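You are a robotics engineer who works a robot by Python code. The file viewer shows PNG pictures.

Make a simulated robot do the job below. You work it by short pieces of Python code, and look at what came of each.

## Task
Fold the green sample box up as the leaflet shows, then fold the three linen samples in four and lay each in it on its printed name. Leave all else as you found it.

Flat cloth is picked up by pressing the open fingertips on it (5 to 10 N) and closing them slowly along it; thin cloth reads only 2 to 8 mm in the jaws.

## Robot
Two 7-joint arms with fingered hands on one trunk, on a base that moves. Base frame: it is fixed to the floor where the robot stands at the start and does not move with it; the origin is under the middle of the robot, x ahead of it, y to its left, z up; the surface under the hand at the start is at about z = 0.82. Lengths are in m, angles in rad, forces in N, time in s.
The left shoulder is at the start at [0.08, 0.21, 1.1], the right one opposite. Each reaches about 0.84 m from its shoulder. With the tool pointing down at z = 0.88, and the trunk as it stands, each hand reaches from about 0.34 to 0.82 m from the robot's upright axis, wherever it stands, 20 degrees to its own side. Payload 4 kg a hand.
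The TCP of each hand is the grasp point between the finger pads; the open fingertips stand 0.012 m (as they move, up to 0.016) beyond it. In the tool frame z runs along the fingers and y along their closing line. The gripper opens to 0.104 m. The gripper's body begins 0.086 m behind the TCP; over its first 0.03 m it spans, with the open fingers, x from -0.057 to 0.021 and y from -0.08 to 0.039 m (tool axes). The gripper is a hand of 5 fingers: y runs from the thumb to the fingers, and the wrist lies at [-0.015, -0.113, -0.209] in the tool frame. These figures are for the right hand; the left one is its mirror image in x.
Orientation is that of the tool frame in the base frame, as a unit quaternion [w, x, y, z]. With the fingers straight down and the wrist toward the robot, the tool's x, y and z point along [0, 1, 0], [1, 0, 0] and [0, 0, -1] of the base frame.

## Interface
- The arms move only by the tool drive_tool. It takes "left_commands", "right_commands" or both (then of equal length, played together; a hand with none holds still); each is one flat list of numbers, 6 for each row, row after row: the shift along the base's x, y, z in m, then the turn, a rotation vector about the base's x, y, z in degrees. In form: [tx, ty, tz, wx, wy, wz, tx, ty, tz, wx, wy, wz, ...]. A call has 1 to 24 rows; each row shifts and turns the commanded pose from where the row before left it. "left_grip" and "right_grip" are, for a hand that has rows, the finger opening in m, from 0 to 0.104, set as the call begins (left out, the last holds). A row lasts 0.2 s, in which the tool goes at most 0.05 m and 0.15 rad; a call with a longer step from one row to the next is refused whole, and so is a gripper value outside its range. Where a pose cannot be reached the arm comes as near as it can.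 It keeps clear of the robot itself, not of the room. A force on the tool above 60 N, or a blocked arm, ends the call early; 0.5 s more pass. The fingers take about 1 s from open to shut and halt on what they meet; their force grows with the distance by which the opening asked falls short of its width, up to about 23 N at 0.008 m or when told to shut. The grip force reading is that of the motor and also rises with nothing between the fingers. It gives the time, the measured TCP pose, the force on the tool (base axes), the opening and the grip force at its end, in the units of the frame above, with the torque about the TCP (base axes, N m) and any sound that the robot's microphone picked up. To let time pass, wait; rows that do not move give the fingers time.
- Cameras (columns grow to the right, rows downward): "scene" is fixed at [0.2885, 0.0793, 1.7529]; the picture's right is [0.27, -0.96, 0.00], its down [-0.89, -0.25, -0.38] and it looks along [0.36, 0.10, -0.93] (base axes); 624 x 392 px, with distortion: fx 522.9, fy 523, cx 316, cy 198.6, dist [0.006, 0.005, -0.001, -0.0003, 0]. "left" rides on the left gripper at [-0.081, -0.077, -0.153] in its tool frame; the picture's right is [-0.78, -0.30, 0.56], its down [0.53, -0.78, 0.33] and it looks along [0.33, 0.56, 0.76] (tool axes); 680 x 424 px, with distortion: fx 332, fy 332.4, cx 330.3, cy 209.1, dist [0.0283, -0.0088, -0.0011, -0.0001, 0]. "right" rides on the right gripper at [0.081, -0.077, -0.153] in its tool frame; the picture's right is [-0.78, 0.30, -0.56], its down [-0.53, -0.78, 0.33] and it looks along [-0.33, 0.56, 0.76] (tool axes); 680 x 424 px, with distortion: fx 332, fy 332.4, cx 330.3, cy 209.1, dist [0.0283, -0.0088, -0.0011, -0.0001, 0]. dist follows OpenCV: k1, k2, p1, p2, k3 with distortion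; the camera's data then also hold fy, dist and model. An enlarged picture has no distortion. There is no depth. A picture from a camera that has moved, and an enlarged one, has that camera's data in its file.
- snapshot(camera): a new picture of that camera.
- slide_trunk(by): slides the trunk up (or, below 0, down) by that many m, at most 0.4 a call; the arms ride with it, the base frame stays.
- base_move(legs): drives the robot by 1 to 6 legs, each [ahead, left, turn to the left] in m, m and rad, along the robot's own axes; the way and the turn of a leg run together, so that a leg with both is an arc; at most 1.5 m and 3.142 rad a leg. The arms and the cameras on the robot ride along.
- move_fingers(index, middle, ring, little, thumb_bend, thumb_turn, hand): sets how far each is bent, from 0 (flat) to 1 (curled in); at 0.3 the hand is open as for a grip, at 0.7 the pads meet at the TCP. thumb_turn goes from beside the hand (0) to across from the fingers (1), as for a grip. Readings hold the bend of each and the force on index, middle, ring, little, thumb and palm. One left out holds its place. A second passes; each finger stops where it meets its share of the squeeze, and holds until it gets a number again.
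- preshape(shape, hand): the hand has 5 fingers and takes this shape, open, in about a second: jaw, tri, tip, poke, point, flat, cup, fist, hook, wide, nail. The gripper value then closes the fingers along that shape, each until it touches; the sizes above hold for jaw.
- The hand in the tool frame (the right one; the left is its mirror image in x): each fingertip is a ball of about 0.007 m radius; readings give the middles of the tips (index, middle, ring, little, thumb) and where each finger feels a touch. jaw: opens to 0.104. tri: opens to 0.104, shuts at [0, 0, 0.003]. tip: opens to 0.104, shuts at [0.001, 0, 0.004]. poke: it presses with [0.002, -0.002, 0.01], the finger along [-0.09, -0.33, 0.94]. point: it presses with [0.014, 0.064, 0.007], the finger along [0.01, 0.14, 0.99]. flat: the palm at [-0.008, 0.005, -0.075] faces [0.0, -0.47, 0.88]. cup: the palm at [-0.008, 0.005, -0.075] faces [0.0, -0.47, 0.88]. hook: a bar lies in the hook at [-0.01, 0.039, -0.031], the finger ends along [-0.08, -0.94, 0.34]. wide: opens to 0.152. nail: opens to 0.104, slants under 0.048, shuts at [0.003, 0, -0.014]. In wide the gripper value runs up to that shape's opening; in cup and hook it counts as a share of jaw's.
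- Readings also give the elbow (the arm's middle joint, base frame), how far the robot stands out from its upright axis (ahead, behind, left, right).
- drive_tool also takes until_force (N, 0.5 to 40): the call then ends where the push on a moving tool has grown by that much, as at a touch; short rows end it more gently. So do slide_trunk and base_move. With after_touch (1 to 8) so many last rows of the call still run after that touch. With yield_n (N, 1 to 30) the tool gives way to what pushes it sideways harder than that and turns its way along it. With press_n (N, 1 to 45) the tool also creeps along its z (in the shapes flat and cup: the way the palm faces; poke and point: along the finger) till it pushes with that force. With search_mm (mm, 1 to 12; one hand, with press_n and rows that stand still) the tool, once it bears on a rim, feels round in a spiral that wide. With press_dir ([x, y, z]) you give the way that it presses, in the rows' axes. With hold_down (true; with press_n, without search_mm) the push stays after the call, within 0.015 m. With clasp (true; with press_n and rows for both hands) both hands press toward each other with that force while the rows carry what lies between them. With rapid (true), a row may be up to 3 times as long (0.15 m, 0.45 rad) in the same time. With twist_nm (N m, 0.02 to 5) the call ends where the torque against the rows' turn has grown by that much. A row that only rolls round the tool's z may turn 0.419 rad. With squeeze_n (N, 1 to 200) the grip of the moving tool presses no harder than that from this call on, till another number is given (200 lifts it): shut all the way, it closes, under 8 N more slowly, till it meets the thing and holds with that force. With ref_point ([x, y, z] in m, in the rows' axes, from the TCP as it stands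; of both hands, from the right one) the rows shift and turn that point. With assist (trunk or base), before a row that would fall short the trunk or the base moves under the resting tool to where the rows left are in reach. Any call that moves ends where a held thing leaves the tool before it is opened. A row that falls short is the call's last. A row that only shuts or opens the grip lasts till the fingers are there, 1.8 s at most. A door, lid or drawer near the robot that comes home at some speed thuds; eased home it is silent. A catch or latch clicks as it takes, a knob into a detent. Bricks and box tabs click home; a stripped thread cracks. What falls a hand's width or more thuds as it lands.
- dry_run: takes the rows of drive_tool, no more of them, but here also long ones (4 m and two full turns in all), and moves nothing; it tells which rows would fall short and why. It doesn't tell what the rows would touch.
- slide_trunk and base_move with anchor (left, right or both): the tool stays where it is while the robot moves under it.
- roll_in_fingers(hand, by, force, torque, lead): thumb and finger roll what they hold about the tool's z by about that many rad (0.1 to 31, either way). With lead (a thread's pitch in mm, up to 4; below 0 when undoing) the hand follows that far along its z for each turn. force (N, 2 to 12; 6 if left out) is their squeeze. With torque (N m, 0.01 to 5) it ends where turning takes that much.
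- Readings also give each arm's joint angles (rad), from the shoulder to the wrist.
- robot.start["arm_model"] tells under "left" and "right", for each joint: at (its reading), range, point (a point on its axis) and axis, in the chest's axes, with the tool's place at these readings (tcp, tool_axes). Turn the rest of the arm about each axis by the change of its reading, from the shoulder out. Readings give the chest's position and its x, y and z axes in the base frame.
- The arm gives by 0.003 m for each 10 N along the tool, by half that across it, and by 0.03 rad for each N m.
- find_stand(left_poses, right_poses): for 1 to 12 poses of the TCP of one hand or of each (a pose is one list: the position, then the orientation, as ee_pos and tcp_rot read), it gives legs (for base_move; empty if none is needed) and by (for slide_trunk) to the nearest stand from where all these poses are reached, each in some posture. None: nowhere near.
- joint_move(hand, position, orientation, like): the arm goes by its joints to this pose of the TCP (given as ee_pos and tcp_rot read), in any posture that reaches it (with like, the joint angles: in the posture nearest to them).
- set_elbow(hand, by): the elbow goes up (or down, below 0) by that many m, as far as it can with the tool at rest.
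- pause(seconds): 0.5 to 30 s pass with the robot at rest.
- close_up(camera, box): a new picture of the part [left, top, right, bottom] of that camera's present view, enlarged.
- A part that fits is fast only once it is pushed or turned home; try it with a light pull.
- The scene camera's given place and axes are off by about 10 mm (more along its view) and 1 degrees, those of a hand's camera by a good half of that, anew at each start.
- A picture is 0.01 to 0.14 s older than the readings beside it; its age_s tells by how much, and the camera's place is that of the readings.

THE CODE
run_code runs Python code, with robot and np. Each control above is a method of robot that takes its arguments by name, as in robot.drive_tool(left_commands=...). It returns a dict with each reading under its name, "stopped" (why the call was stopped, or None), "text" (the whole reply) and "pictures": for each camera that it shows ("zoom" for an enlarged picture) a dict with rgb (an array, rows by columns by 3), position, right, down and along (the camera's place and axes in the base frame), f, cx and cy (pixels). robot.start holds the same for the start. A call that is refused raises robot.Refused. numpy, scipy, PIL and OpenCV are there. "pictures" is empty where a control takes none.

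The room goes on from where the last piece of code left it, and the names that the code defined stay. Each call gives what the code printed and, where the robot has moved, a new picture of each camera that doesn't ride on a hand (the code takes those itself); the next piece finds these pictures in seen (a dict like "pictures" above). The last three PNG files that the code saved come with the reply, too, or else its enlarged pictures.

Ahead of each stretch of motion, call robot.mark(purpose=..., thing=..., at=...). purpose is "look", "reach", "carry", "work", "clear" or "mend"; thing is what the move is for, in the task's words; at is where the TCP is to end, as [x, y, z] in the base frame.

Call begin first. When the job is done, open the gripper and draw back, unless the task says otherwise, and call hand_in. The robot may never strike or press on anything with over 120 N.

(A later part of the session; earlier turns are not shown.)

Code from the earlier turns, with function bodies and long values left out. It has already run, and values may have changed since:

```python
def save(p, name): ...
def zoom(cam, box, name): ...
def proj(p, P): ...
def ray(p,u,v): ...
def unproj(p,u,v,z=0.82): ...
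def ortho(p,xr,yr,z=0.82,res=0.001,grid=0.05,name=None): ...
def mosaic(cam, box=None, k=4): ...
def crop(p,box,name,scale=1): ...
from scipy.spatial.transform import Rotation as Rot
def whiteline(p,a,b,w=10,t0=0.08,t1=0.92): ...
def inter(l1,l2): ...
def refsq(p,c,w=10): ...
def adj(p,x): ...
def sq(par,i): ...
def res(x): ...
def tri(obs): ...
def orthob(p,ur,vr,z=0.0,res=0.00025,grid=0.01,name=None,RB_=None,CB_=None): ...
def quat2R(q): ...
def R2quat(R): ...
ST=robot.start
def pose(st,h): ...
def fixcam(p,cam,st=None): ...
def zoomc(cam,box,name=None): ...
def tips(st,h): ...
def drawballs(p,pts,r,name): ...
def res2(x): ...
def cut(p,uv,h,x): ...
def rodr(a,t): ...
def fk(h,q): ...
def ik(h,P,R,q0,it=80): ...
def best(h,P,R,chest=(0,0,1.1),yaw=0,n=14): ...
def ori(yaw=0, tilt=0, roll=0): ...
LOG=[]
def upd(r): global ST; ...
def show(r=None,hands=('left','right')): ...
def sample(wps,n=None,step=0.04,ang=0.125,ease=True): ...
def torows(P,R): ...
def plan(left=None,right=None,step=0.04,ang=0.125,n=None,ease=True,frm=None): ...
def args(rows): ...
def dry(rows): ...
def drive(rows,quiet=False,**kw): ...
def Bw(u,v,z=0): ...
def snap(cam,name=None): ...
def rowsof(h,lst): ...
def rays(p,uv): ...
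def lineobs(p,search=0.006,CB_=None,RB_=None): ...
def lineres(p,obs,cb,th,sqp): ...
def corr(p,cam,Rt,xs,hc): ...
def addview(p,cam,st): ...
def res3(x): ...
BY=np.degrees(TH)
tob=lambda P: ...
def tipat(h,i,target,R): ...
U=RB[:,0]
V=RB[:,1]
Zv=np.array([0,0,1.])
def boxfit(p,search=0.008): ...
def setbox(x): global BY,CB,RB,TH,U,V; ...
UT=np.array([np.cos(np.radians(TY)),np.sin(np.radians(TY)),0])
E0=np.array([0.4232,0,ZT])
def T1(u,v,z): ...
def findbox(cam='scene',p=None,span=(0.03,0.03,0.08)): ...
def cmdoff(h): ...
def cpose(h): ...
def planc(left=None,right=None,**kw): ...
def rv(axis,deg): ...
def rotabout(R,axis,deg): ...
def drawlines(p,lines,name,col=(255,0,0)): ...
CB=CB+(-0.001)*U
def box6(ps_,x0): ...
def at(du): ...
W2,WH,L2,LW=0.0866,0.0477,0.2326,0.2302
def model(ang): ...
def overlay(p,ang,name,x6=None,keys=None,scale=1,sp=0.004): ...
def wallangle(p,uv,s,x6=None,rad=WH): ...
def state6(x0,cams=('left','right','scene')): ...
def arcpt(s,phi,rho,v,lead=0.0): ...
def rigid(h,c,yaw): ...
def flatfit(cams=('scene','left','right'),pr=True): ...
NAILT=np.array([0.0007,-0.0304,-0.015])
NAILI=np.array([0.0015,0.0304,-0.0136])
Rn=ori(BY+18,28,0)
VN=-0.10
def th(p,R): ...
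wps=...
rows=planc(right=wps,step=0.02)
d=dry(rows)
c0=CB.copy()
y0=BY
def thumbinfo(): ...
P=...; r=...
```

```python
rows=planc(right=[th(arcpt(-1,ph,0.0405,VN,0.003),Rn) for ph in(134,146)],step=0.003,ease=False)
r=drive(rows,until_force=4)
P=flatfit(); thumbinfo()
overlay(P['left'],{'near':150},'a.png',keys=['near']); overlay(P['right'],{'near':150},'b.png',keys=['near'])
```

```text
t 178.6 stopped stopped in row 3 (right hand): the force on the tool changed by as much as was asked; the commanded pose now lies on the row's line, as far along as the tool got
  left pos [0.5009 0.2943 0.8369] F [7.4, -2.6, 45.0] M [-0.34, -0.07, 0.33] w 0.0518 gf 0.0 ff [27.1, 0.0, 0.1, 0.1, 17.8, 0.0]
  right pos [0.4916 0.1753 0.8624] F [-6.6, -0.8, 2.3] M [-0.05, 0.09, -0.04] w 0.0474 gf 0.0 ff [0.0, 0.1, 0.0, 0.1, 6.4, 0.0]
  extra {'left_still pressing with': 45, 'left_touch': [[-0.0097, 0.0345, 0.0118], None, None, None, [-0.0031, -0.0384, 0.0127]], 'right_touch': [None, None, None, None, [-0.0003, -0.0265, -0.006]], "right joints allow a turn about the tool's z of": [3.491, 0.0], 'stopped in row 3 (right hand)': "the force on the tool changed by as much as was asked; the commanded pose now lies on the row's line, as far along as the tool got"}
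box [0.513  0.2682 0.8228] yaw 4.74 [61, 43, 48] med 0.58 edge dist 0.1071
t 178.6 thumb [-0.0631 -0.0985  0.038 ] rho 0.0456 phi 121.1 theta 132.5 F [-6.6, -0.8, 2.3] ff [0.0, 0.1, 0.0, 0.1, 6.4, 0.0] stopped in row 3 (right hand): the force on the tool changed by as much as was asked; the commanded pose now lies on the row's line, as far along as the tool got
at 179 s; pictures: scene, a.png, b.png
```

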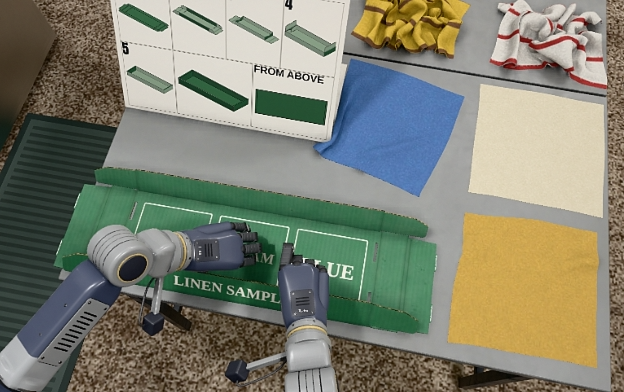

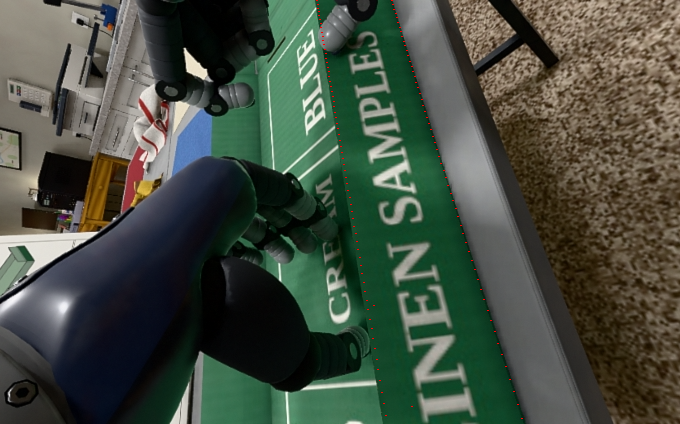

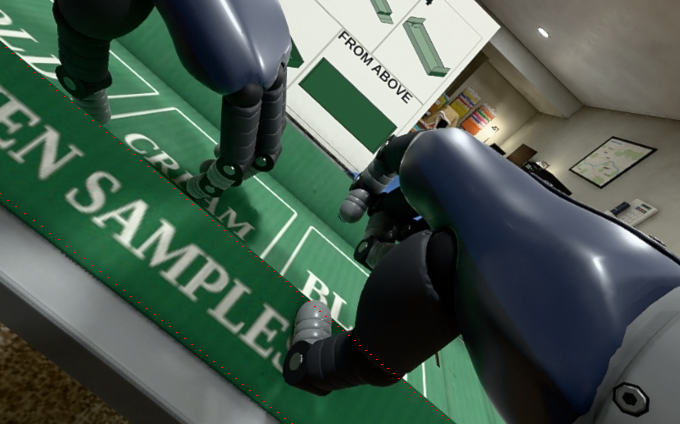

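```python
print(np.round(rows['right'],4))
d=robot.dry_run(right_commands=[0]*6); print(d['text']); print(tips(ST,'right'))
print(np.degrees(Rot.from_matrix(pose(ST,'right')[1]@Rn.T).as_rotvec()),ST['right_joint angles'],ST['right_elbow'],ST['chest position'],ST['chest axes'])
for t in LOG[-5:]: print([l for l in t.split('\n') if l.startswith(('t:','right_ee','right_tcp','chest p','right_joint','robot x'))])
```

```text
[[ 0.0024 -0.     -0.0013 -0.1054  0.0548 -0.0031]
 [ 0.0022 -0.     -0.0015 -0.1054  0.0548 -0.0031]
 [ 0.0019 -0.     -0.0017 -0.091   0.0473 -0.0027]
 [ 0.0017  0.0001 -0.0019  0.      0.      0.    ]
 [ 0.0016  0.0001 -0.0022  0.      0.      0.    ]
 [ 0.0013  0.0002 -0.0024  0.      0.      0.    ]]
every row is in reach
right fingertips at the last pose, as now bent (base frame): [[0.51, 0.184, 0.885], [0.471, 0.158, 0.899], [0.471, 0.141, 0.904], [0.471, 0.129, 0.91], [0.458, 0.166, 0.856]]
[[0.5098 0.1832 0.8885]
 [0.4708 0.1572 0.902 ]
 [0.4708 0.1404 0.9071]
 [0.4707 0.1292 0.9129]
 [0.4583 0.1649 0.8608]]
[0.2222 0.1681 0.0861] [-1.114, 0.099, 0.696, 1.676, -0.129, -0.621, 0.075] [0.0452, -0.0264, 0.9182] [-0.0313, 0.1682, 1.2191] [[1.0, -0.0008, 0.0027], [0.0008, 1.0, 0.0008], [-0.0027, -0.0008, 1.0]]
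['t: 168.2', 'right_ee_pos: [0.4417, 0.1722, 0.8522]', 'right_tcp_rot: [0.136, 0.552, 0.799, 0.197]', 'right_joint angles: [-1.215, -0.096, 0.618, 1.794, -0.323, -0.635, 0.417]', 'robot x, y, heading: [-0.0275, 0.1716, -0.002]', 'chest position: [-0.0315, 0.1681, 1.22]']
['t: 170.5', 'right_ee_pos: [0.4889, 0.1755, 0.8567]', 'right_tcp_rot: [0.136, 0.552, 0.798, 0.202]', 'right_joint angles: [-1.124, 0.086, 0.698, 1.669, -0.141, -0.6, 0.099]', 'robot x, y, heading: [-0.0275, 0.1717, -0.0]', 'chest position: [-0.0316, 0.1685, 1.2193]']
['t: 172.5', 'right_ee_pos: [0.4908, 0.1751, 0.8604]', 'right_tcp_rot: [0.137, 0.551, 0.798, 0.202]', 'right_joint angles: [-1.121, 0.091, 0.7, 1.67, -0.134, -0.606, 0.087]', 'robot x, y, heading: [-0.0275, 0.1717, -0.0]', 'chest position: [-0.0312, 0.1685, 1.2192]']
['t: 177.5', 'right_ee_pos: [0.4906, 0.1749, 0.8603]', 'right_tcp_rot: [0.137, 0.551, 0.798, 0.202]', 'right_joint angles: [-1.121, 0.091, 0.7, 1.67, -0.134, -0.606, 0.087]', 'robot x, y, heading: [-0.0275, 0.1717, -0.0]', 'chest position: [-0.0314, 0.1687, 1.2192]']
['t: 178.6', 'right_ee_pos: [0.4916, 0.1753, 0.8624]', 'right_tcp_rot: [0.135, 0.551, 0.799, 0.2]', 'right_joint angles: [-1.114, 0.099, 0.696, 1.676, -0.129, -0.621, 0.075]', 'robot x, y, heading: [-0.0276, 0.1717, -0.0]', 'chest position: [-0.0313, 0.1682, 1.2191]']
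at 179 s; pictures: scene
```

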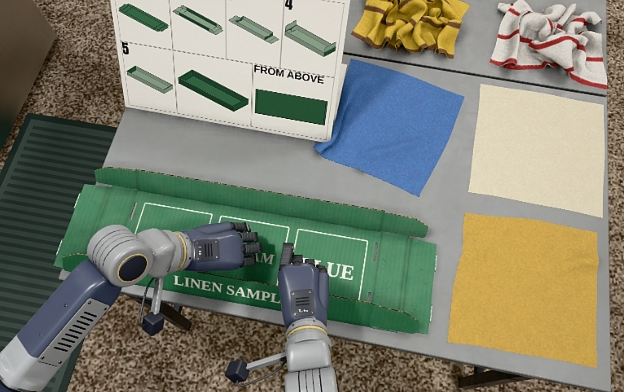

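```python
r=drive(rowsof('right',[0.0008*U-0.0045*Zv,0.002*U-0.004*Zv,0.003*U-0.0035*Zv,0.002*U-0.003*Zv,(0,0,0)]))
P=flatfit(); thumbinfo()
overlay(P['left'],{'near':150},'a.png',keys=['near']); overlay(P['right'],{'near':150},'b.png',keys=['near'])
```

```text
t 179.8 stopped None
  left pos [0.5    0.2946 0.836 ] F [9.9, -1.4, 43.6] M [-0.62, -0.21, 0.25] w 0.0517 gf 0.0 ff [30.1, 0.0, 0.0, 0.0, 13.5, 0.0]
  right pos [0.4936 0.176  0.8558] F [-17.2, -3.3, 17.0] M [-0.23, 0.48, -0.12] w 0.0461 gf 0.1 ff [0.0, 0.0, 0.0, 0.0, 24.3, 0.0]
  extra {'left_still pressing with': 45, 'left_touch': [[-0.0086, 0.0358, 0.0123], None, None, None, [-0.0033, -0.0383, 0.0121]], 'right_touch': [None, None, None, None, [-0.0028, -0.0247, -0.0071]], "right joints allow a turn about the tool's z of": [0.0, 0.0]}
box [0.5133 0.2681 0.8228] yaw 4.89 [63, 39, 49] med 0.54 edge dist 0.1073
t 179.8 thumb [-0.0596 -0.0985  0.0329] rho 0.0433 phi 128.6 theta 140.6 F [-17.2, -3.3, 17.0] ff [0.0, 0.0, 0.0, 0.0, 24.3, 0.0] None
at 180 s; pictures: scene, a.png, b.png
```

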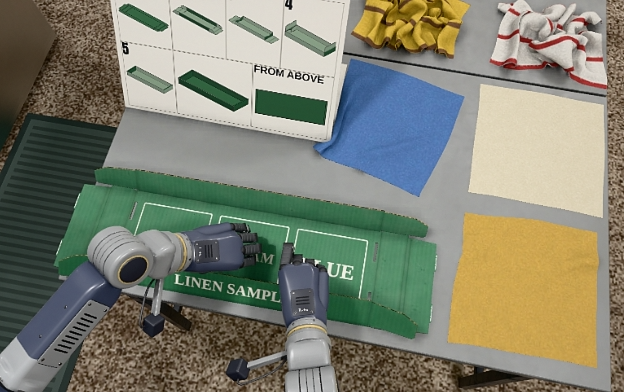

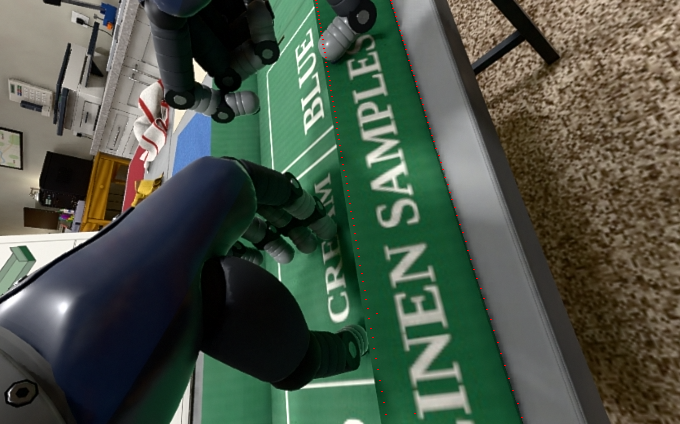

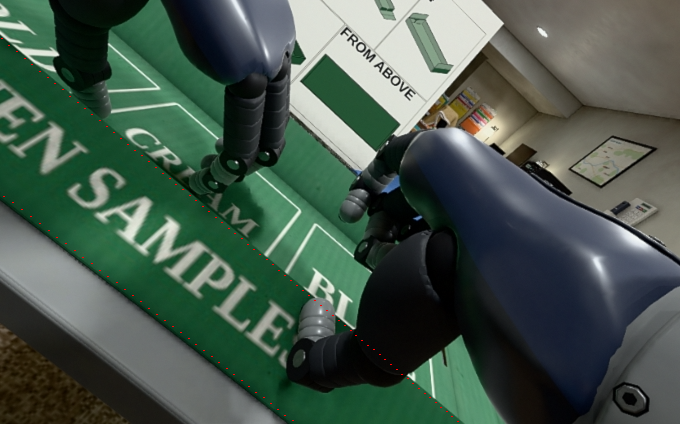

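```python
for ph in (108,90,76,62,78):
    r=drive({'right':np.vstack([planc(right=[th(arcpt(-1,ph,0.040,VN,0.0)-[0,0,0.002],Rn)],step=0.012,ease=False)['right'],np.zeros((1,6))])},quiet=True); thumbinfo()
```

```text
t 180.9 thumb [-0.0742 -0.0994  0.0396] rho 0.0425 phi 107.0 theta 119.2 F [-2.9, -0.9, 4.5] ff [0.1, 0.0, 0.0, 0.1, 4.6, 0.0] None
t 182.0 thumb [-0.0865 -0.0996  0.0374] rho 0.0384 phi 90.1 theta 103.7 F [-3.3, -0.4, 0.9] ff [0.0, 0.1, 0.0, 0.1, 4.2, 0.0] None
t 182.9 thumb [-0.0941 -0.1006  0.0373] rho 0.0390 phi 78.9 theta 92.2 F [-1.0, -0.7, 1.3] ff [0.0, 0.0, 0.0, 0.0, 1.2, 0.0] None
t 184.3 thumb [-0.1062 -0.1002  0.0315] rho 0.0380 phi 58.9 theta 72.6 F [-0.4, 0.2, 0.9] ff [0.1, 0.0, 0.0, 0.0, 0.1, 0.1] None
t 185.1 thumb [-0.0971 -0.0986  0.0332] rho 0.0358 phi 73.0 theta 87.6 F [-3.5, 0.4, 0.2] ff [0.0, 0.0, 0.0, 0.0, 3.3, 0.0] None
at 185 s; pictures: scene
```

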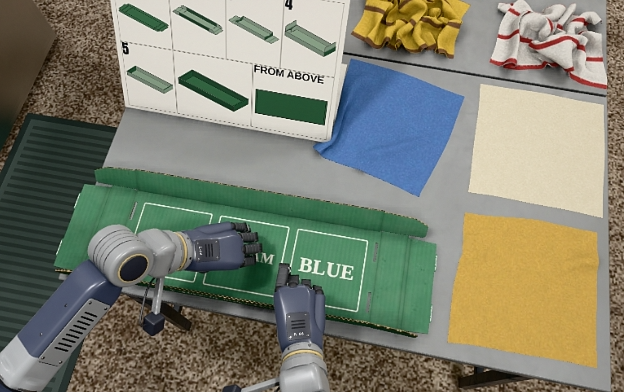

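```python
robot.mark(purpose='clear',thing='green sample box: let the near wall go',at=[float(v) for v in th(Bw(-0.122,VN,0.03),Rn)[0]])
r=drive(planc(right=[th(Bw(-0.122,VN,0.028),Rn)],step=0.012),quiet=True); thumbinfo()
P=flatfit()
pz=zoomc('scene',[340,280,460,355]); overlay(pz,{'near':80},'a.png',keys=['near','nr'],scale=1.3,sp=0.002)
pz2=zoomc('scene',[340,195,460,270]); overlay(pz2,{'far':58},'b.png',keys=['far','fr'],scale=1.3,sp=0.002)
overlay(P['left'],{'near':80},'c.png',keys=['near','nr'])
```

```text
t 186.3 thumb [-0.1237 -0.0988  0.0275] rho 0.0468 phi 37.6 theta 48.6 F [0.8, -0.8, -0.3] ff [0.0, 0.0, 0.0, 0.0, 0.1, 0.1] None
box [0.5131 0.2683 0.8228] yaw 4.85 [99, 56, 38] med 0.55 edge dist 0.1072
at 186 s; pictures: scene, a.png, b.png, c.png
```

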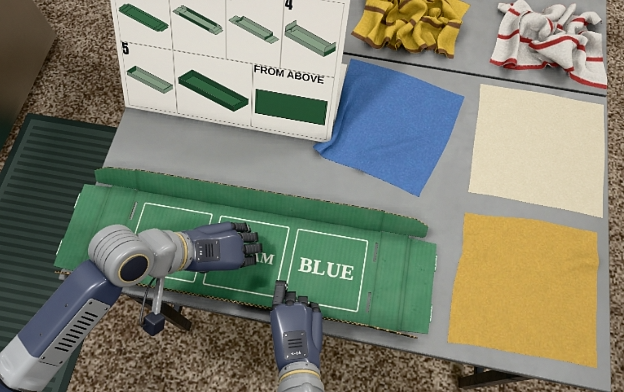

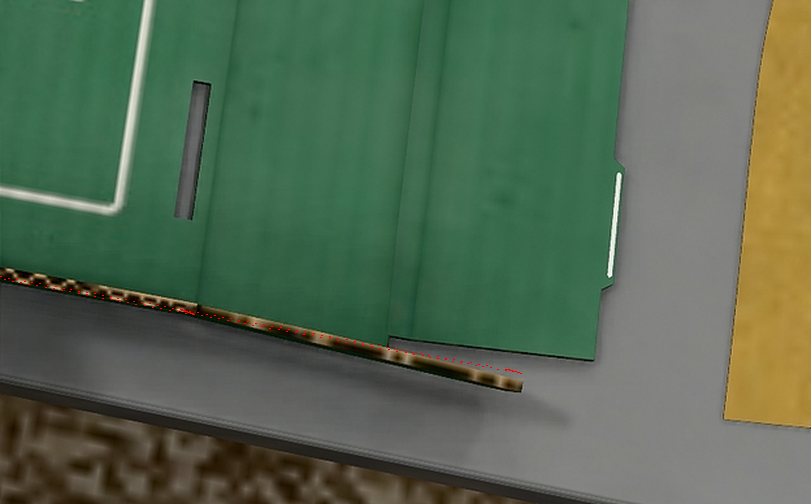

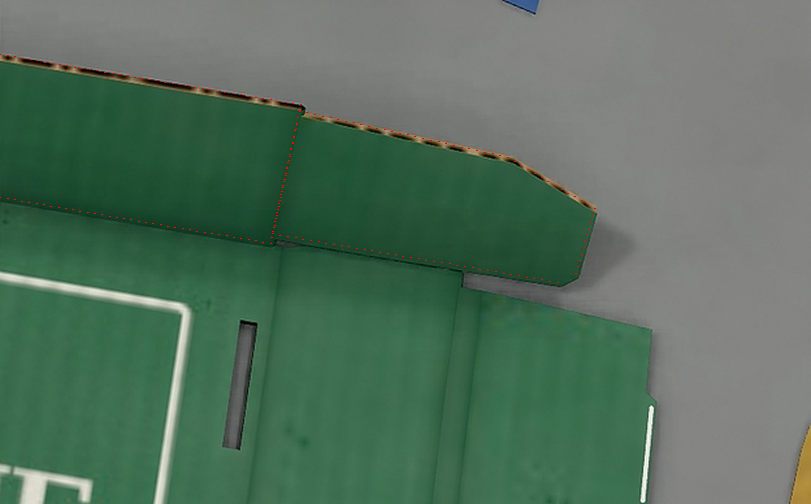

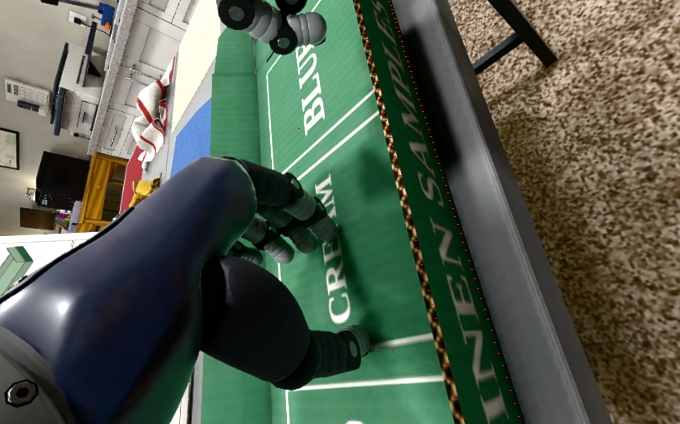

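```python
def ix(p,R): return (np.asarray(p)-R@NAILI,R)
Ri=ori(BY+22,-10,0); VF=-0.10
def indexinfo():
    q=tob(tips(ST,'right'))[0]; ph=np.degrees(np.arctan2(q[2]+0.001,q[0]-W2)); rho=np.hypot(q[2]+0.001,q[0]-W2)
    print('t',ST['t'],'index',q,'rho %.4f phi %.1f theta %.1f'%(rho,ph,ph+np.degrees(np.arcsin(0.0083/rho))),'F',ST['right_ft_force'],'ff',ST['right_finger forces'],ST['stopped'])
robot.mark(purpose='work',thing='green sample box: set the far wall with a held over-fold',at=[float(v) for v in ix(arcpt(1,122,0.041,VF),Ri)[0]])
wps=[th(Bw(-0.122,VN,0.066),Rn),ix(Bw(0.04,VF,0.085),ori(BY+20,8,0)),ix(Bw(0.122,VF,0.064),Ri),ix(Bw(0.128,VF,0.036),Ri)]
rows=planc(right=wps,step=0.028); d=dry(rows)
if 'fall short' not in d['text']:
    r=drive(rows,quiet=True); indexinfo()
    r=drive(planc(right=[ix(arcpt(1,ph,0.0415,VF,0.002)-[0,0,0.002],Ri) for ph in(52,75,98,120)],step=0.009),quiet=True); indexinfo()
    for s in(1,3,5):
        upd(robot.pause(seconds=s)); indexinfo()
    P=flatfit(); overlay(P['left'],{'far':132},'a.png',keys=['far']); overlay(P['right'],{'far':132},'b.png',keys=['far'])
```

```text
DRY 10 rows: every row is in reach
right fingertips at the last pose, as now bent (base frame): [[0.65, 0.179, 0.858], [0.63, 0.158, 0.897], [0.636, 0.143, 0.905], [0.641, 0.133, 0.912], [0.597, 0.152, 0.87]]
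t 189.3 index [ 0.1285 -0.1002  0.0366] rho 0.0563 phi 41.9 theta 50.4 F [-0.8, 0.0, -0.4] ff [0.0, 0.1, 0.0, 0.0, 0.1, 0.1] None
t 191.6 index [ 0.0689 -0.0997  0.033 ] rho 0.0383 phi 117.5 theta 130.0 F [9.1, 0.8, 3.9] ff [9.4, 0.1, 0.0, 0.0, 0.0, 0.0] None
t 192.7 index [ 0.0647 -0.1017  0.035 ] rho 0.0422 phi 121.3 theta 132.7 F [7.2, 1.2, 4.8] ff [8.5, 0.0, 0.1, 0.0, 0.0, 0.0] None
t 195.7 index [ 0.0665 -0.1005  0.0361] rho 0.0422 phi 118.5 theta 129.9 F [2.4, -0.9, 8.0] ff [6.7, 0.0, 0.1, 0.0, 0.0, 0.0] None
t 200.7 index [ 0.0666 -0.1005  0.0357] rho 0.0418 phi 118.6 theta 130.1 F [2.5, 0.4, 5.8] ff [6.6, 0.0, 0.1, 0.0, 0.0, 0.0] None
box [0.513  0.2681 0.8228] yaw 4.88 [55, 38, 32] med 1.18 edge dist 0.1071
at 201 s; pictures: scene, a.png, b.png
```

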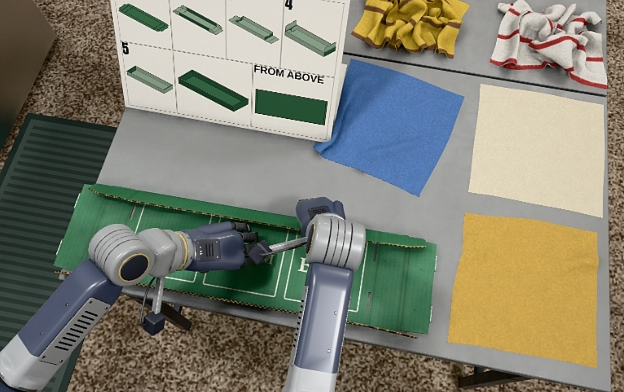

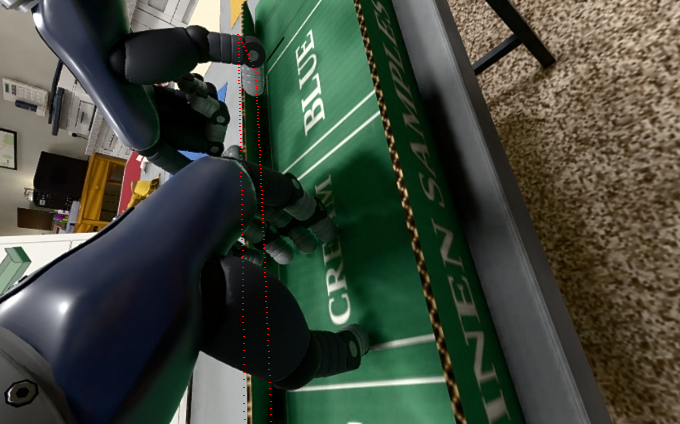

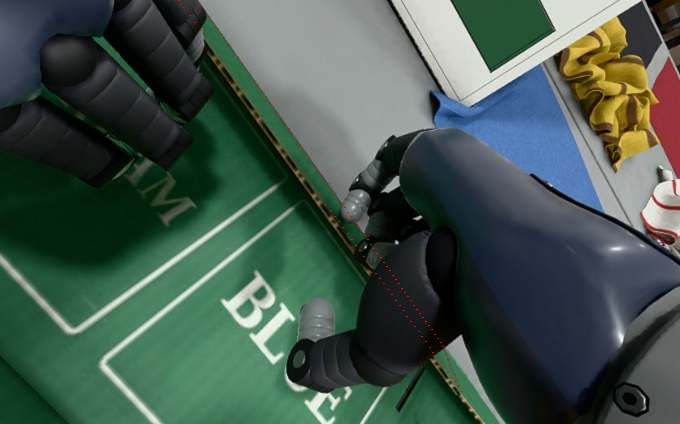

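```python
r=drive(rowsof('right',[-0.003*U-0.004*Zv,-0.003*U-0.004*Zv,-0.001*U-0.002*Zv,(0,0,0)]),quiet=True); indexinfo()
upd(robot.pause(seconds=5)); indexinfo()
for ph in (100,78,60):
    r=drive({'right':np.vstack([planc(right=[ix(arcpt(1,ph,0.041,VF,0.0)-[0,0,0.002],Ri)],step=0.008,ease=False)['right'],np.zeros((1,6))])},quiet=True); indexinfo()
P=flatfit()
pz2=zoomc('scene',[340,195,460,270]); overlay(pz2,{'far':72},'b.png',keys=['far','fr'],scale=1.3,sp=0.002)
```

```text
t 202.0 index [ 0.064  -0.1009  0.0333] rho 0.0411 phi 123.4 theta 135.0 F [8.3, 0.7, 14.9] ff [16.6, 0.0, 0.1, 0.0, 0.0, 0.1] None
t 207.1 index [ 0.0637 -0.1016  0.0337] rho 0.0416 phi 123.5 theta 135.0 F [8.8, 0.5, 15.2] ff [17.3, 0.0, 0.0, 0.1, 0.0, 0.1] None
t 208.5 index [ 0.08   -0.1009  0.0365] rho 0.0381 phi 100.0 theta 112.6 F [4.5, -0.3, 2.7] ff [4.2, 0.0, 0.0, 0.0, 0.1, 0.0] None
t 209.8 index [ 0.0935 -0.1013  0.0363] rho 0.0379 phi 79.4 theta 92.1 F [1.3, 0.2, 1.0] ff [1.4, 0.1, 0.0, 0.0, 0.0, 0.1] None
t 211.1 index [ 0.1063 -0.0996  0.0345] rho 0.0406 phi 61.0 theta 72.8 F [-0.1, -0.1, 0.4] ff [0.0, 0.3, 0.1, 0.0, 0.0, 0.0] None
box [0.513  0.2682 0.8228] yaw 4.83 [85, 57, 42] med 0.18 edge dist 0.1071
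at 211 s; pictures: scene, b.png
```

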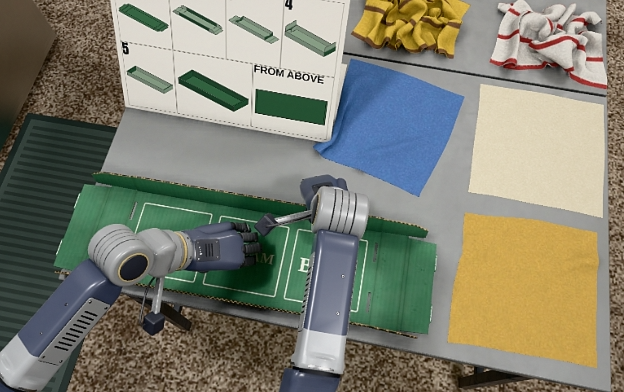

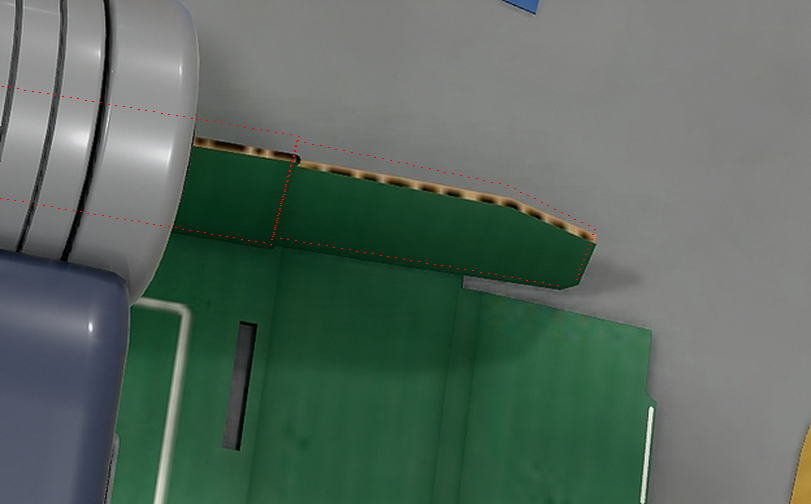

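```python
def earpt(s,t,b,a=80,x=0.058,y=0.027,off=0.009):
    a=np.radians(a); b=np.radians(b)
    d=np.array([s*np.cos(a),0,np.sin(a)]); n=np.array([-s*np.sin(a),0,np.cos(a)]); v=np.array([0,1.,0])
    w=t*v*np.cos(b)+n*np.sin(b); ne=n*np.cos(b)-t*v*np.sin(b)
    return Bw(*(np.array([s*W2,t*LW,0])+w*x+d*y-ne*off))
IDX=np.array([0.003,0.058,0.003])
Re=ori(BY,-24,0)
def ie(p,R=None): R=Re if R is None else R; return (np.asarray(p)-R@IDX,R)
robot.mark(purpose='reach',thing='green sample box: far right ear',at=[float(v) for v in ie(earpt(1,-1,-8))[0]])
p0,Rr=pose(ST,'right')
wps=[(p0+[0.006,-0.003,0.035],Rr),ie(Bw(0.125,-0.22,0.068),ori(BY+6,-22,0)),ie(earpt(1,-1,-16)+[0,0,0.012]),ie(earpt(1,-1,-9))]
rows=planc(right=wps,step=0.025); d=dry(rows)
if 'fall short' not in d['text']:
    r=drive(rows,right_grip=0.104); print(ST['right_fingertips'],tob(tips(ST,'right')))
    IDX=np.array(ST['right_fingertips'][0])
    P=flatfit(); overlay(P['right'],{'far':80,'near':80},'a.png',keys=['far','fr'])
    pz2=zoomc('scene',[270,180,390,255]); overlay(pz2,{'far':80},'b.png',keys=['far','fr'],sp=0.002)
```

```text
DRY 11 rows: every row is in reach
right fingertips at the last pose, as now bent (base frame): [[0.628, -0.012, 0.872], [0.611, -0.024, 0.916], [0.613, -0.04, 0.925], [0.616, -0.051, 0.931], [0.573, -0.017, 0.898]]
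t 213.8 stopped None
  left pos [0.5   0.294 0.836] F [3.4, -2.2, 44.8] M [-0.63, -0.06, 0.23] w 0.0527 gf 0.1 ff [31.2, 0.1, 0.0, 0.0, 13.1, 0.0]
  right pos [ 0.5952 -0.0163  0.8701] F [-0.6, 0.2, 0.7] M [0.0, -0.01, 0.0] w 0.093 gf 0.0 ff [0.1, 0.1, 0.0, 0.0, 0.0, 0.0]
  extra {'left_still pressing with': 45, 'left_touch': [[-0.0095, 0.0344, 0.0117], None, None, None, [-0.0026, -0.0381, 0.0118]], "right joints allow a turn about the tool's z of": [1.047, -0.698]}
[[0.0001, 0.0532, 0.0042], [-0.0093, -0.0043, -0.0472], [-0.025, -0.0072, -0.0545], [-0.0354, -0.0081, -0.0616], [0.0003, -0.0587, 0.0008]] [[ 0.1048 -0.2901  0.0219]
 [ 0.0731 -0.2999  0.0921]
 [ 0.0735 -0.3156  0.0999]
 [ 0.0755 -0.326   0.1067]
 [ 0.0039 -0.2903  0.0704]]
box [0.5132 0.2681 0.8228] yaw 4.90 [110, 54, 22] med 0.31 edge dist 0.1072
at 215 s; pictures: scene, a.png, b.png
```

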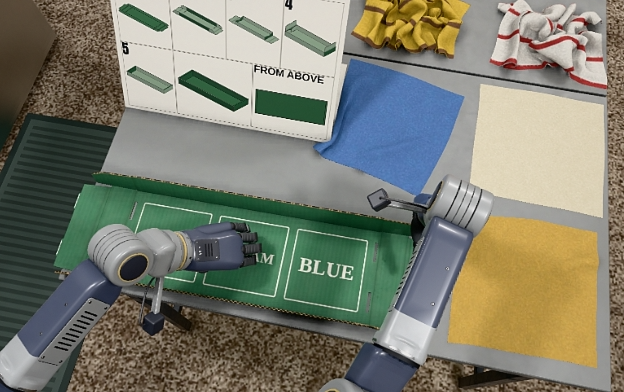

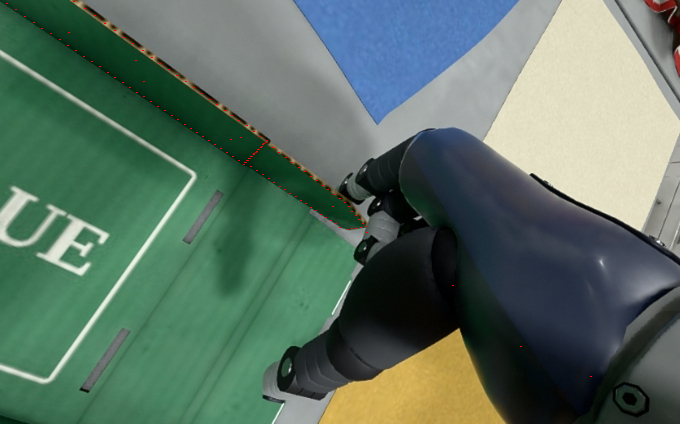

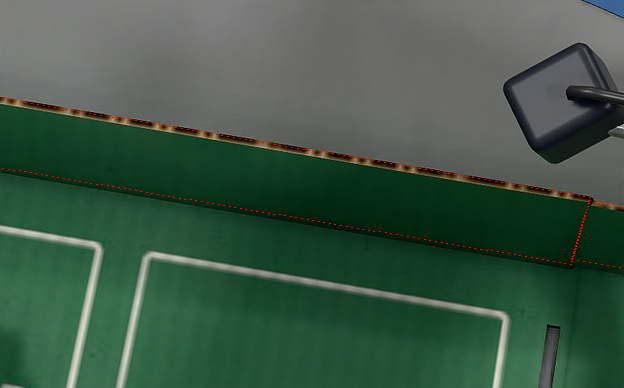

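```python
robot.mark(purpose='work',thing='green sample box: fold the far right ear in',at=[float(v) for v in ie(earpt(1,-1,131,81))[0]])
rows=planc(right=[ie(earpt(1,-1,b,81)) for b in(15,40,65,90,112,131)],step=0.014)
r=drive(rows); print(tob(tips(ST,'right'))[0],tob(earpt(1,-1,131,81)))
upd(robot.pause(seconds=1)); print(ST['right_finger forces'],tob(tips(ST,'right'))[0])
P=flatfit(); overlay(P['right'],{'far':81,'fr':131},'a.png',keys=['far','fr']);  overlay(P['left'],{'far':81,'fr':131},'b.png',keys=['far','fr'])
```

```text
t 219.0 stopped None
  left pos [0.5006 0.2952 0.8361] F [1.9, 1.6, 44.2] M [-0.94, -0.12, 0.12] w 0.0519 gf 0.0 ff [35.2, 0.1, 0.0, 0.0, 9.4, 0.1]
  right pos [0.5257 0.0682 0.8833] F [-0.3, -0.1, -0.1] M [-0.02, -0.02, 0.02] w 0.0884 gf 0.0 ff [0.4, 0.0, 0.1, 0.1, 0.0, 0.0]
  extra {'left_still pressing with': 45, 'left_touch': [[-0.01, 0.0357, 0.0125], None, None, None, [-0.0026, -0.038, 0.0128]], 'right_touch': [[0.0073, 0.0529, -0.0092], None, None, None, None], "right joints allow a turn about the tool's z of": [1.396, -1.396]}
[ 0.0355 -0.1993  0.0371] [ 0.0418 -0.1989  0.0344]
[0.4, 0.0, 0.1, 0.0, 0.1, 0.1] [ 0.0399 -0.2002  0.0369]
box [0.5131 0.268  0.8228] yaw 4.84 [83, 47, 61] med 0.22 edge dist 0.1071
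at 221 s; pictures: scene, a.png, b.png
```

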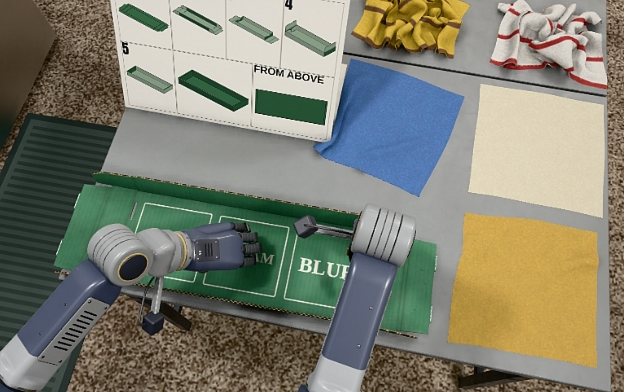

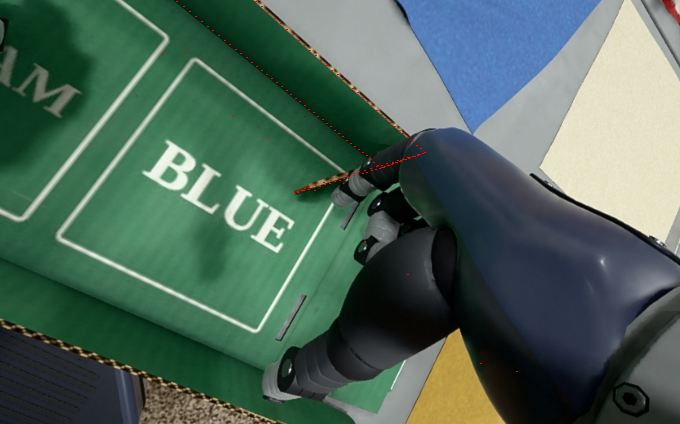

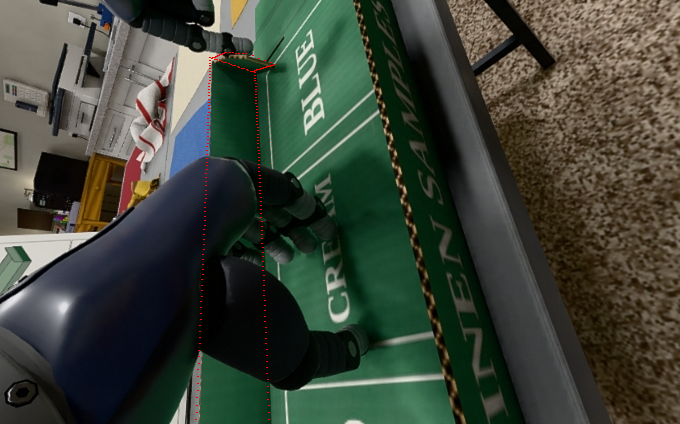

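```python
upd(robot.pause(seconds=7))
IDX=np.array([0.0005,0.0545,0.004])
robot.mark(purpose='reach',thing='green sample box: near right ear',at=[float(v) for v in ie(earpt(-1,-1,-12))[0]])
wps=[ie(earpt(1,-1,100,81)),ie(Bw(0.012,-0.255,0.044)),ie(Bw(-0.06,-0.285,0.060)),ie(Bw(-0.108,-0.289,0.058)),ie(earpt(-1,-1,-16)+[0,0,0.010]),ie(earpt(-1,-1,-10))]
rows=planc(right=wps,step=0.02); d=dry(rows)
if 'fall short' not in d['text']:
    r=drive(rows,quiet=True); print(r['stopped'],tob(tips(ST,'right'))[0],ST['right_finger forces'])
    pz2=zoomc('scene',[330,220,470,350]); overlay(pz2,{'far':81,'near':80,'fr':78},'a.png',keys=['far','fr','near','nr'],sp=0.002)
    robot.mark(purpose='work',thing='green sample box: fold the near right ear in',at=[float(v) for v in ie(earpt(-1,-1,132))[0]])
    r=drive(planc(right=[ie(earpt(-1,-1,b,80)) for b in(15,40,65,90,112,133)],step=0.014))
    upd(robot.pause(seconds=1)); print(ST['right_finger forces'],tob(tips(ST,'right'))[0],tob(earpt(-1,-1,133)))
    P=flatfit(); overlay(P['right'],{'far':81,'near':80,'fr':78,'nr':132},'b.png',keys=['nr','fr'])
```

```text
DRY 13 rows: every row is in reach
right fingertips at the last pose, as now bent (base frame): [[0.427, -0.025, 0.846], [0.395, -0.037, 0.916], [0.397, -0.053, 0.924], [0.4, -0.064, 0.931], [0.325, -0.034, 0.894]]
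None [-0.1107 -0.2823  0.0236] [0.1, 0.1, 0.0, 0.0, 0.0, 0.0]
t 237.4 stopped None
  left pos [0.4997 0.2946 0.8364] F [3.1, -1.8, 44.0] M [-0.77, -0.09, 0.17] w 0.0525 gf 0.1 ff [33.0, 0.0, 0.0, 0.0, 11.1, 0.0]
  right pos [0.4377 0.0632 0.8823] F [0.2, -0.8, -0.6] M [-0.02, -0.03, -0.03] w 0.0889 gf 0.0 ff [0.4, 0.0, 0.0, 0.1, 0.1, 0.0]
  extra {'left_still pressing with': 45, 'left_touch': [[-0.0096, 0.0348, 0.0115], None, None, None, [-0.0033, -0.0378, 0.0122]], 'right_touch': [[0.0052, 0.0565, 0.0033], None, None, None, None], "right joints allow a turn about the tool's z of": [1.92, -0.873]}
[0.4, 0.0, 0.0, 0.0, 0.0, 0.0] [-0.0412 -0.1973  0.0349] [-0.0435 -0.1972  0.035 ]
box [0.5128 0.2703 0.8228] yaw 4.82 [94, 55, 49] med 0.39 edge dist 0.1070
at 239 s; pictures: scene, a.png, b.png
```

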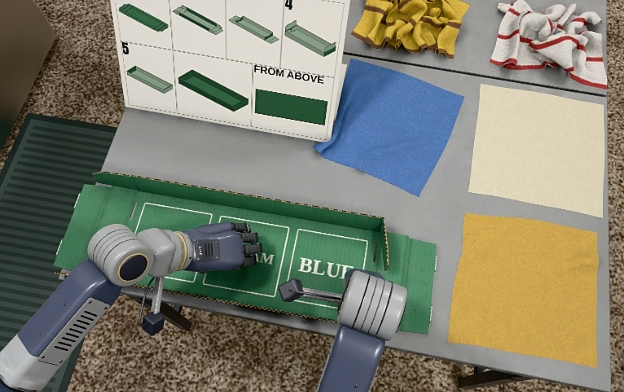

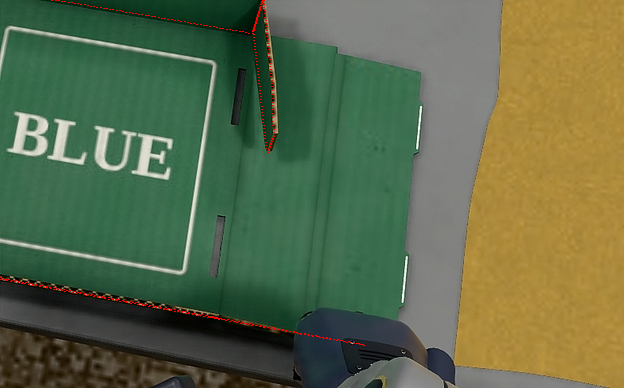

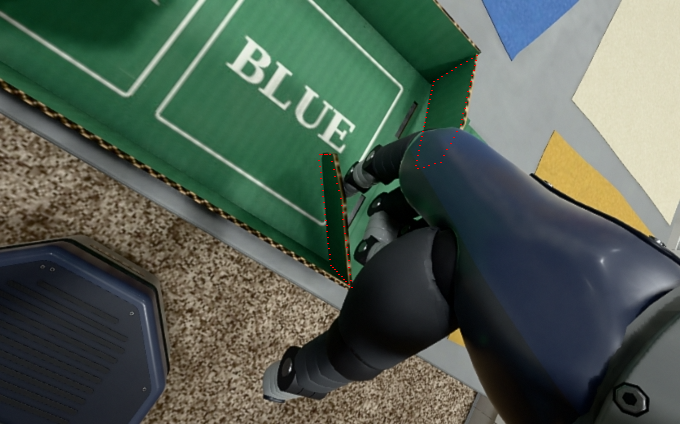

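```python
r=drive(rowsof('right',[0.002*V-0.002*U]),quiet=True)
upd(robot.pause(seconds=7)); print(ST['right_finger forces'])
robot.mark(purpose='reach',thing='green sample box: far wall, to swing the right end over the table edge',at=[float(v) for v in ie(Bw(0.108,-0.205,0.030))[0]])
wps=[ie(earpt(-1,-1,105)+[0,0,0.003]),ie(Bw(-0.02,-0.243,0.058)),ie(Bw(0.05,-0.228,0.072)),ie(Bw(0.108,-0.207,0.062)),ie(Bw(0.111,-0.205,0.032))]
rows=planc(right=wps,step=0.02); d=dry(rows)
if 'fall short' not in d['text']:
    r=drive(rows,quiet=True); print(r['stopped'],tob(tips(ST,'right'))[0],ST['right_finger forces'])
    r=drive(rowsof('left',[(0,0,0.004),(0,0,0.004),(0,0,0.003),(0,0,0),(0,0,0)]),press_n=3,press_dir=[0,0,-1],hold_down=True,left_grip=0.056)
    P=flatfit(); print(tob(tips(ST,'right'))[0])
```

```text
[0.3, 0.0, 0.0, 0.0, 0.0, 0.1]
DRY 13 rows: every row is in reach
right fingertips at the last pose, as now bent (base frame): [[0.645, 0.075, 0.855], [0.608, 0.062, 0.925], [0.61, 0.046, 0.934], [0.613, 0.036, 0.941], [0.538, 0.066, 0.904]]
None [ 0.1159 -0.2053  0.0331] [0.0, 0.1, 0.1, 0.1, 0.0, 0.1]
t 254.8 stopped None
  left pos [0.4971 0.2975 0.8379] F [-0.8, 0.3, 2.8] M [-0.09, 0.03, -0.03] w 0.0547 gf 0.0 ff [2.3, 0.0, 0.1, 0.1, 0.0, 0.1]
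  right pos [0.5934 0.0732 0.8817] F [0.2, -0.1, 0.0] M [-0.01, 0.06, 0.01] w 0.0971 gf 0.1 ff [0.1, 0.0, 0.1, 0.0, 0.0, 0.0]
  extra {'left_mean force': [0.6, -0.21, 2.78], 'left_still pressing with': 3, 'left_touch': [[-0.0115, 0.0355, 0.0128], None, None, None, None], 'right_mean force': [-0.15, -0.01, -0.26], "left joints allow a turn about the tool's z of": [2.618, -4.189]}
box [0.5121 0.2685 0.8228] yaw 4.84 [94, 51, 50] med 0.25 edge dist 0.1062
[ 0.1164 -0.201   0.0333]
at 255 s; pictures: scene
```

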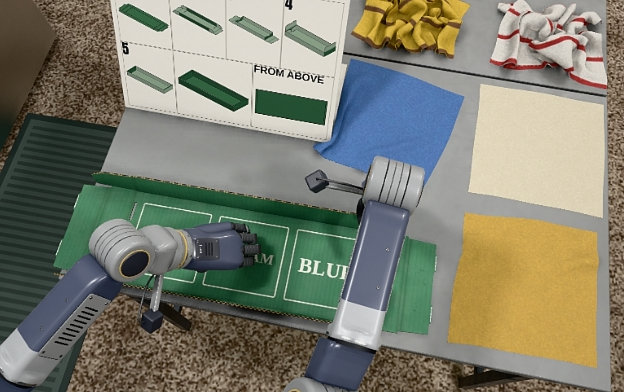

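```python
p0,Rr=pose(ST,'right')
robot.mark(purpose='carry',thing='green sample box: swing the right end over the table edge',at=[float(v) for v in p0-0.051*U-0.012*V])
r=drive(plan(right=[(p0-0.016*U,Rr),(p0-0.051*U-0.012*V,Rr)],step=0.009),quiet=True)
setbox(np.r_[CB[:2],np.radians(-4)]); findbox('scene',span=(0.03,0.02,0.1)); P=flatfit()
for nm,q in(('right flap near corner',Bw(-0.081,-0.333)),('r flap at .318',Bw(-0.082,-0.318))): print(nm,q,'edge dist',(q-E0)@UT)
print('left flap corners',Bw(-0.081,0.333),Bw(0.081,0.333))
print(tob(tips(ST,'left')))
```

```text
box scene [0.4957 0.2647 0.8228] yaw -0.74 n 90 rms 0.14 edge dist 0.0896
box [0.4956 0.265  0.8228] yaw -0.79 [91, 69, 56] med 0.24 edge dist 0.0895
right flap near corner [ 0.41   -0.0669  0.8228] edge dist -0.017488059637048678
r flap at .318 [ 0.4092 -0.0519  0.8228] edge dist -0.01730377449543524
left flap corners [0.4192 0.599  0.8228] [0.5812 0.5968 0.8228]
[[ 0.008  -0.0019  0.0093]
 [ 0.0226  0.0026  0.0139]
 [ 0.0354  0.0068  0.0222]
 [ 0.0487  0.0088  0.0382]
 [-0.0105  0.0666  0.0131]]
at 259 s; pictures: scene
```

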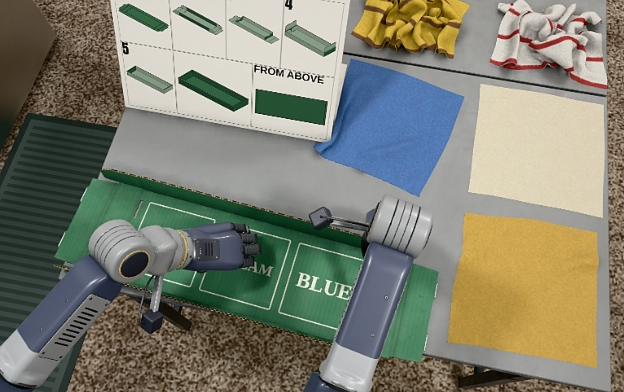

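```python
r=drive(rowsof('right',[-0.003*U]*2),quiet=True)
r=drive(rowsof('left',[(0,0,-0.002),(0,0,-0.002),(0,0,-0.001),(0,0,0),(0,0,0)]),press_n=25,press_dir=[0,0,-1],hold_down=True,quiet=True); print(ST['left_ft_force'],ST['left_finger forces'])
P=flatfit(); q=Bw(-0.082,-0.318); ov=-(q-E0)@UT; print('overhang',ov)
Rt=ori(BY+25,26,0)
uT=-0.082+min(0.010,ov-0.008-0.006)
robot.mark(purpose='reach',thing='green sample box: right end flap',at=[float(v) for v in th(Bw(uT,-0.316,-0.015),Rt)[0]])
p0,Rr=pose(ST,'right')
wps=[(p0+0.008*U+[0,0,0.035],Rr),th(Bw(-0.03,-0.30,0.075),ori(BY+15,5,0)),th(Bw(-0.098,-0.322,0.030),ori(BY+23,22,0)),th(Bw(-0.108,-0.320,-0.002),Rt),th(Bw(-0.098,-0.318,-0.015),Rt),th(Bw(uT,-0.316,-0.015),Rt)]
rows=planc(right=wps,step=0.018,ang=0.11); d=dry(rows)
if 'fall short' not in d['text']:
    r=drive(rows,right_grip=0.046); print(uT,tob(tips(ST,'right')))
    P=flatfit(); save(P['right'],'a.png')
```

```text
[-3.7, 2.5, 26.1] [26.7, 0.0, 0.0, 0.0, 0.0, 0.0]
box [0.4915 0.2654 0.8228] yaw -1.96 [90, 66, 56] med 0.35 edge dist 0.0854
overhang 0.027707012894785703
DRY 18 rows: every row is in reach
right fingertips at the last pose, as now bent (base frame): [[0.489, -0.014, 0.831], [0.422, -0.053, 0.848], [0.422, -0.07, 0.854], [0.423, -0.082, 0.86], [0.391, -0.056, 0.781]]
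t 269.6 stopped None
  left pos [0.4959 0.2982 0.8371] F [-2.4, 5.8, 22.9] M [-0.82, -0.12, -0.05] w 0.056 gf 0.1 ff [24.1, 0.1, 0.1, 0.0, 0.1, 0.0]
  right pos [ 0.4399 -0.0354  0.8092] F [-0.2, 0.4, 1.2] M [0.0, 0.03, 0.0] w 0.0459 gf 0.1 ff [0.1, 0.1, 0.0, 0.0, 0.0, 0.0]
  extra {'left_still pressing with': 25, 'left_touch': [[-0.0101, 0.037, 0.0116], None, None, None, None], "right joints allow a turn about the tool's z of": [2.967, -1.222]}
-0.07200000000000001 [[-0.0222 -0.2929  0.0117]
 [-0.0592 -0.3211  0.0272]
 [-0.0578 -0.3378  0.0325]
 [-0.0569 -0.3489  0.0385]
 [-0.0731 -0.3157 -0.0141]]
box [0.4915 0.2654 0.8228] yaw -1.97 [105, 69, 8] med 0.26 edge dist 0.0855
at 270 s; pictures: scene, a.png
```

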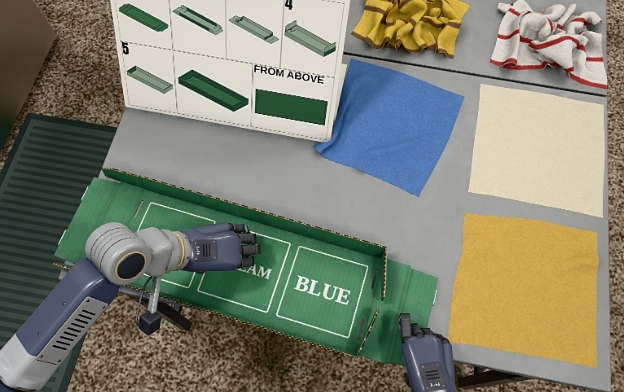

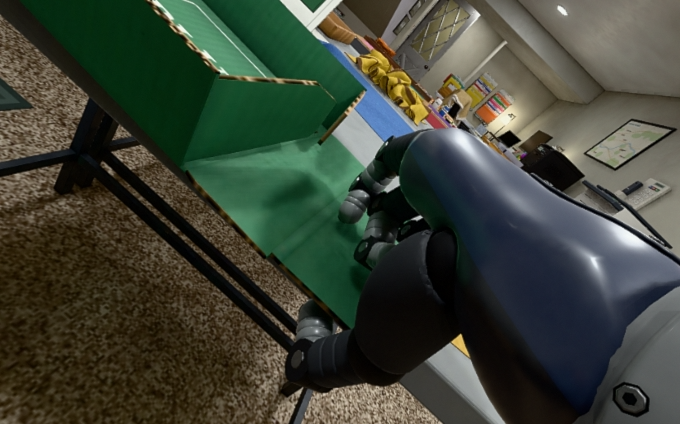

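```python
def flappt(t,phi,rho,u):
    a=np.radians(phi); return Bw(u,t*(L2+rho*np.cos(a)),-0.001+rho*np.sin(a))
Rt2=ori(BY+38,26,0)
robot.mark(purpose='work',thing='green sample box: raise the right end wall',at=[float(v) for v in th(flappt(-1,88,0.082,-0.066),Rt2)[0]])
wps=[th(flappt(-1,5,0.083,-0.072),Rt),th(flappt(-1,25,0.082,-0.072),Rt),th(flappt(-1,48,0.082,-0.071),ori(BY+31,26)),th(flappt(-1,70,0.082,-0.068),Rt2),th(flappt(-1,88,0.082,-0.066),Rt2)]
rows=planc(right=wps,step=0.013); d=dry(rows)
if 'fall short' not in d['text']:
    r=drive(rows); print(tob(tips(ST,'right'))[4])
    P=flatfit(); A={'far':81,'near':80,'fr':90,'nr':90,'r1':88,'r2':5,'r3':5}
    overlay(P['right'],A,'a.png',keys=['r1','r2','r3']); overlay(P['left'],A,'b.png',keys=['r1','r2','r3','fr','nr'])
```

```text
DRY 13 rows: every row is in reach
right fingertips at the last pose, as now bent (base frame): [[0.462, 0.065, 0.929], [0.431, 0.03, 0.944], [0.436, 0.013, 0.95], [0.439, 0.002, 0.956], [0.417, 0.032, 0.902]]
t 272.5 stopped None
  left pos [0.4957 0.2979 0.8371] F [-3.0, 5.4, 25.0] M [-0.86, -0.14, -0.07] w 0.056 gf 0.2 ff [24.7, 0.0, 0.0, 0.0, 0.0, 0.1]
  right pos [0.4454 0.0503 0.9043] F [-0.2, -3.0, -0.1] M [-0.04, 0.03, 0.07] w 0.045 gf 0.1 ff [0.0, 0.0, 0.1, 0.0, 2.5, 0.0]
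  extra {'left_still pressing with': 25, 'left_touch': [[-0.0106, 0.037, 0.0125], None, None, None, None], 'right_touch': [None, None, None, None, [0.007, -0.0249, -0.0076]], "right joints allow a turn about the tool's z of": [4.887, -4.712]}
[-0.0661 -0.237   0.0819]
box [0.4916 0.2649 0.8228] yaw -1.97 [99, 69, 78] med 0.28 edge dist 0.0855
at 273 s; pictures: scene, a.png, b.png
```

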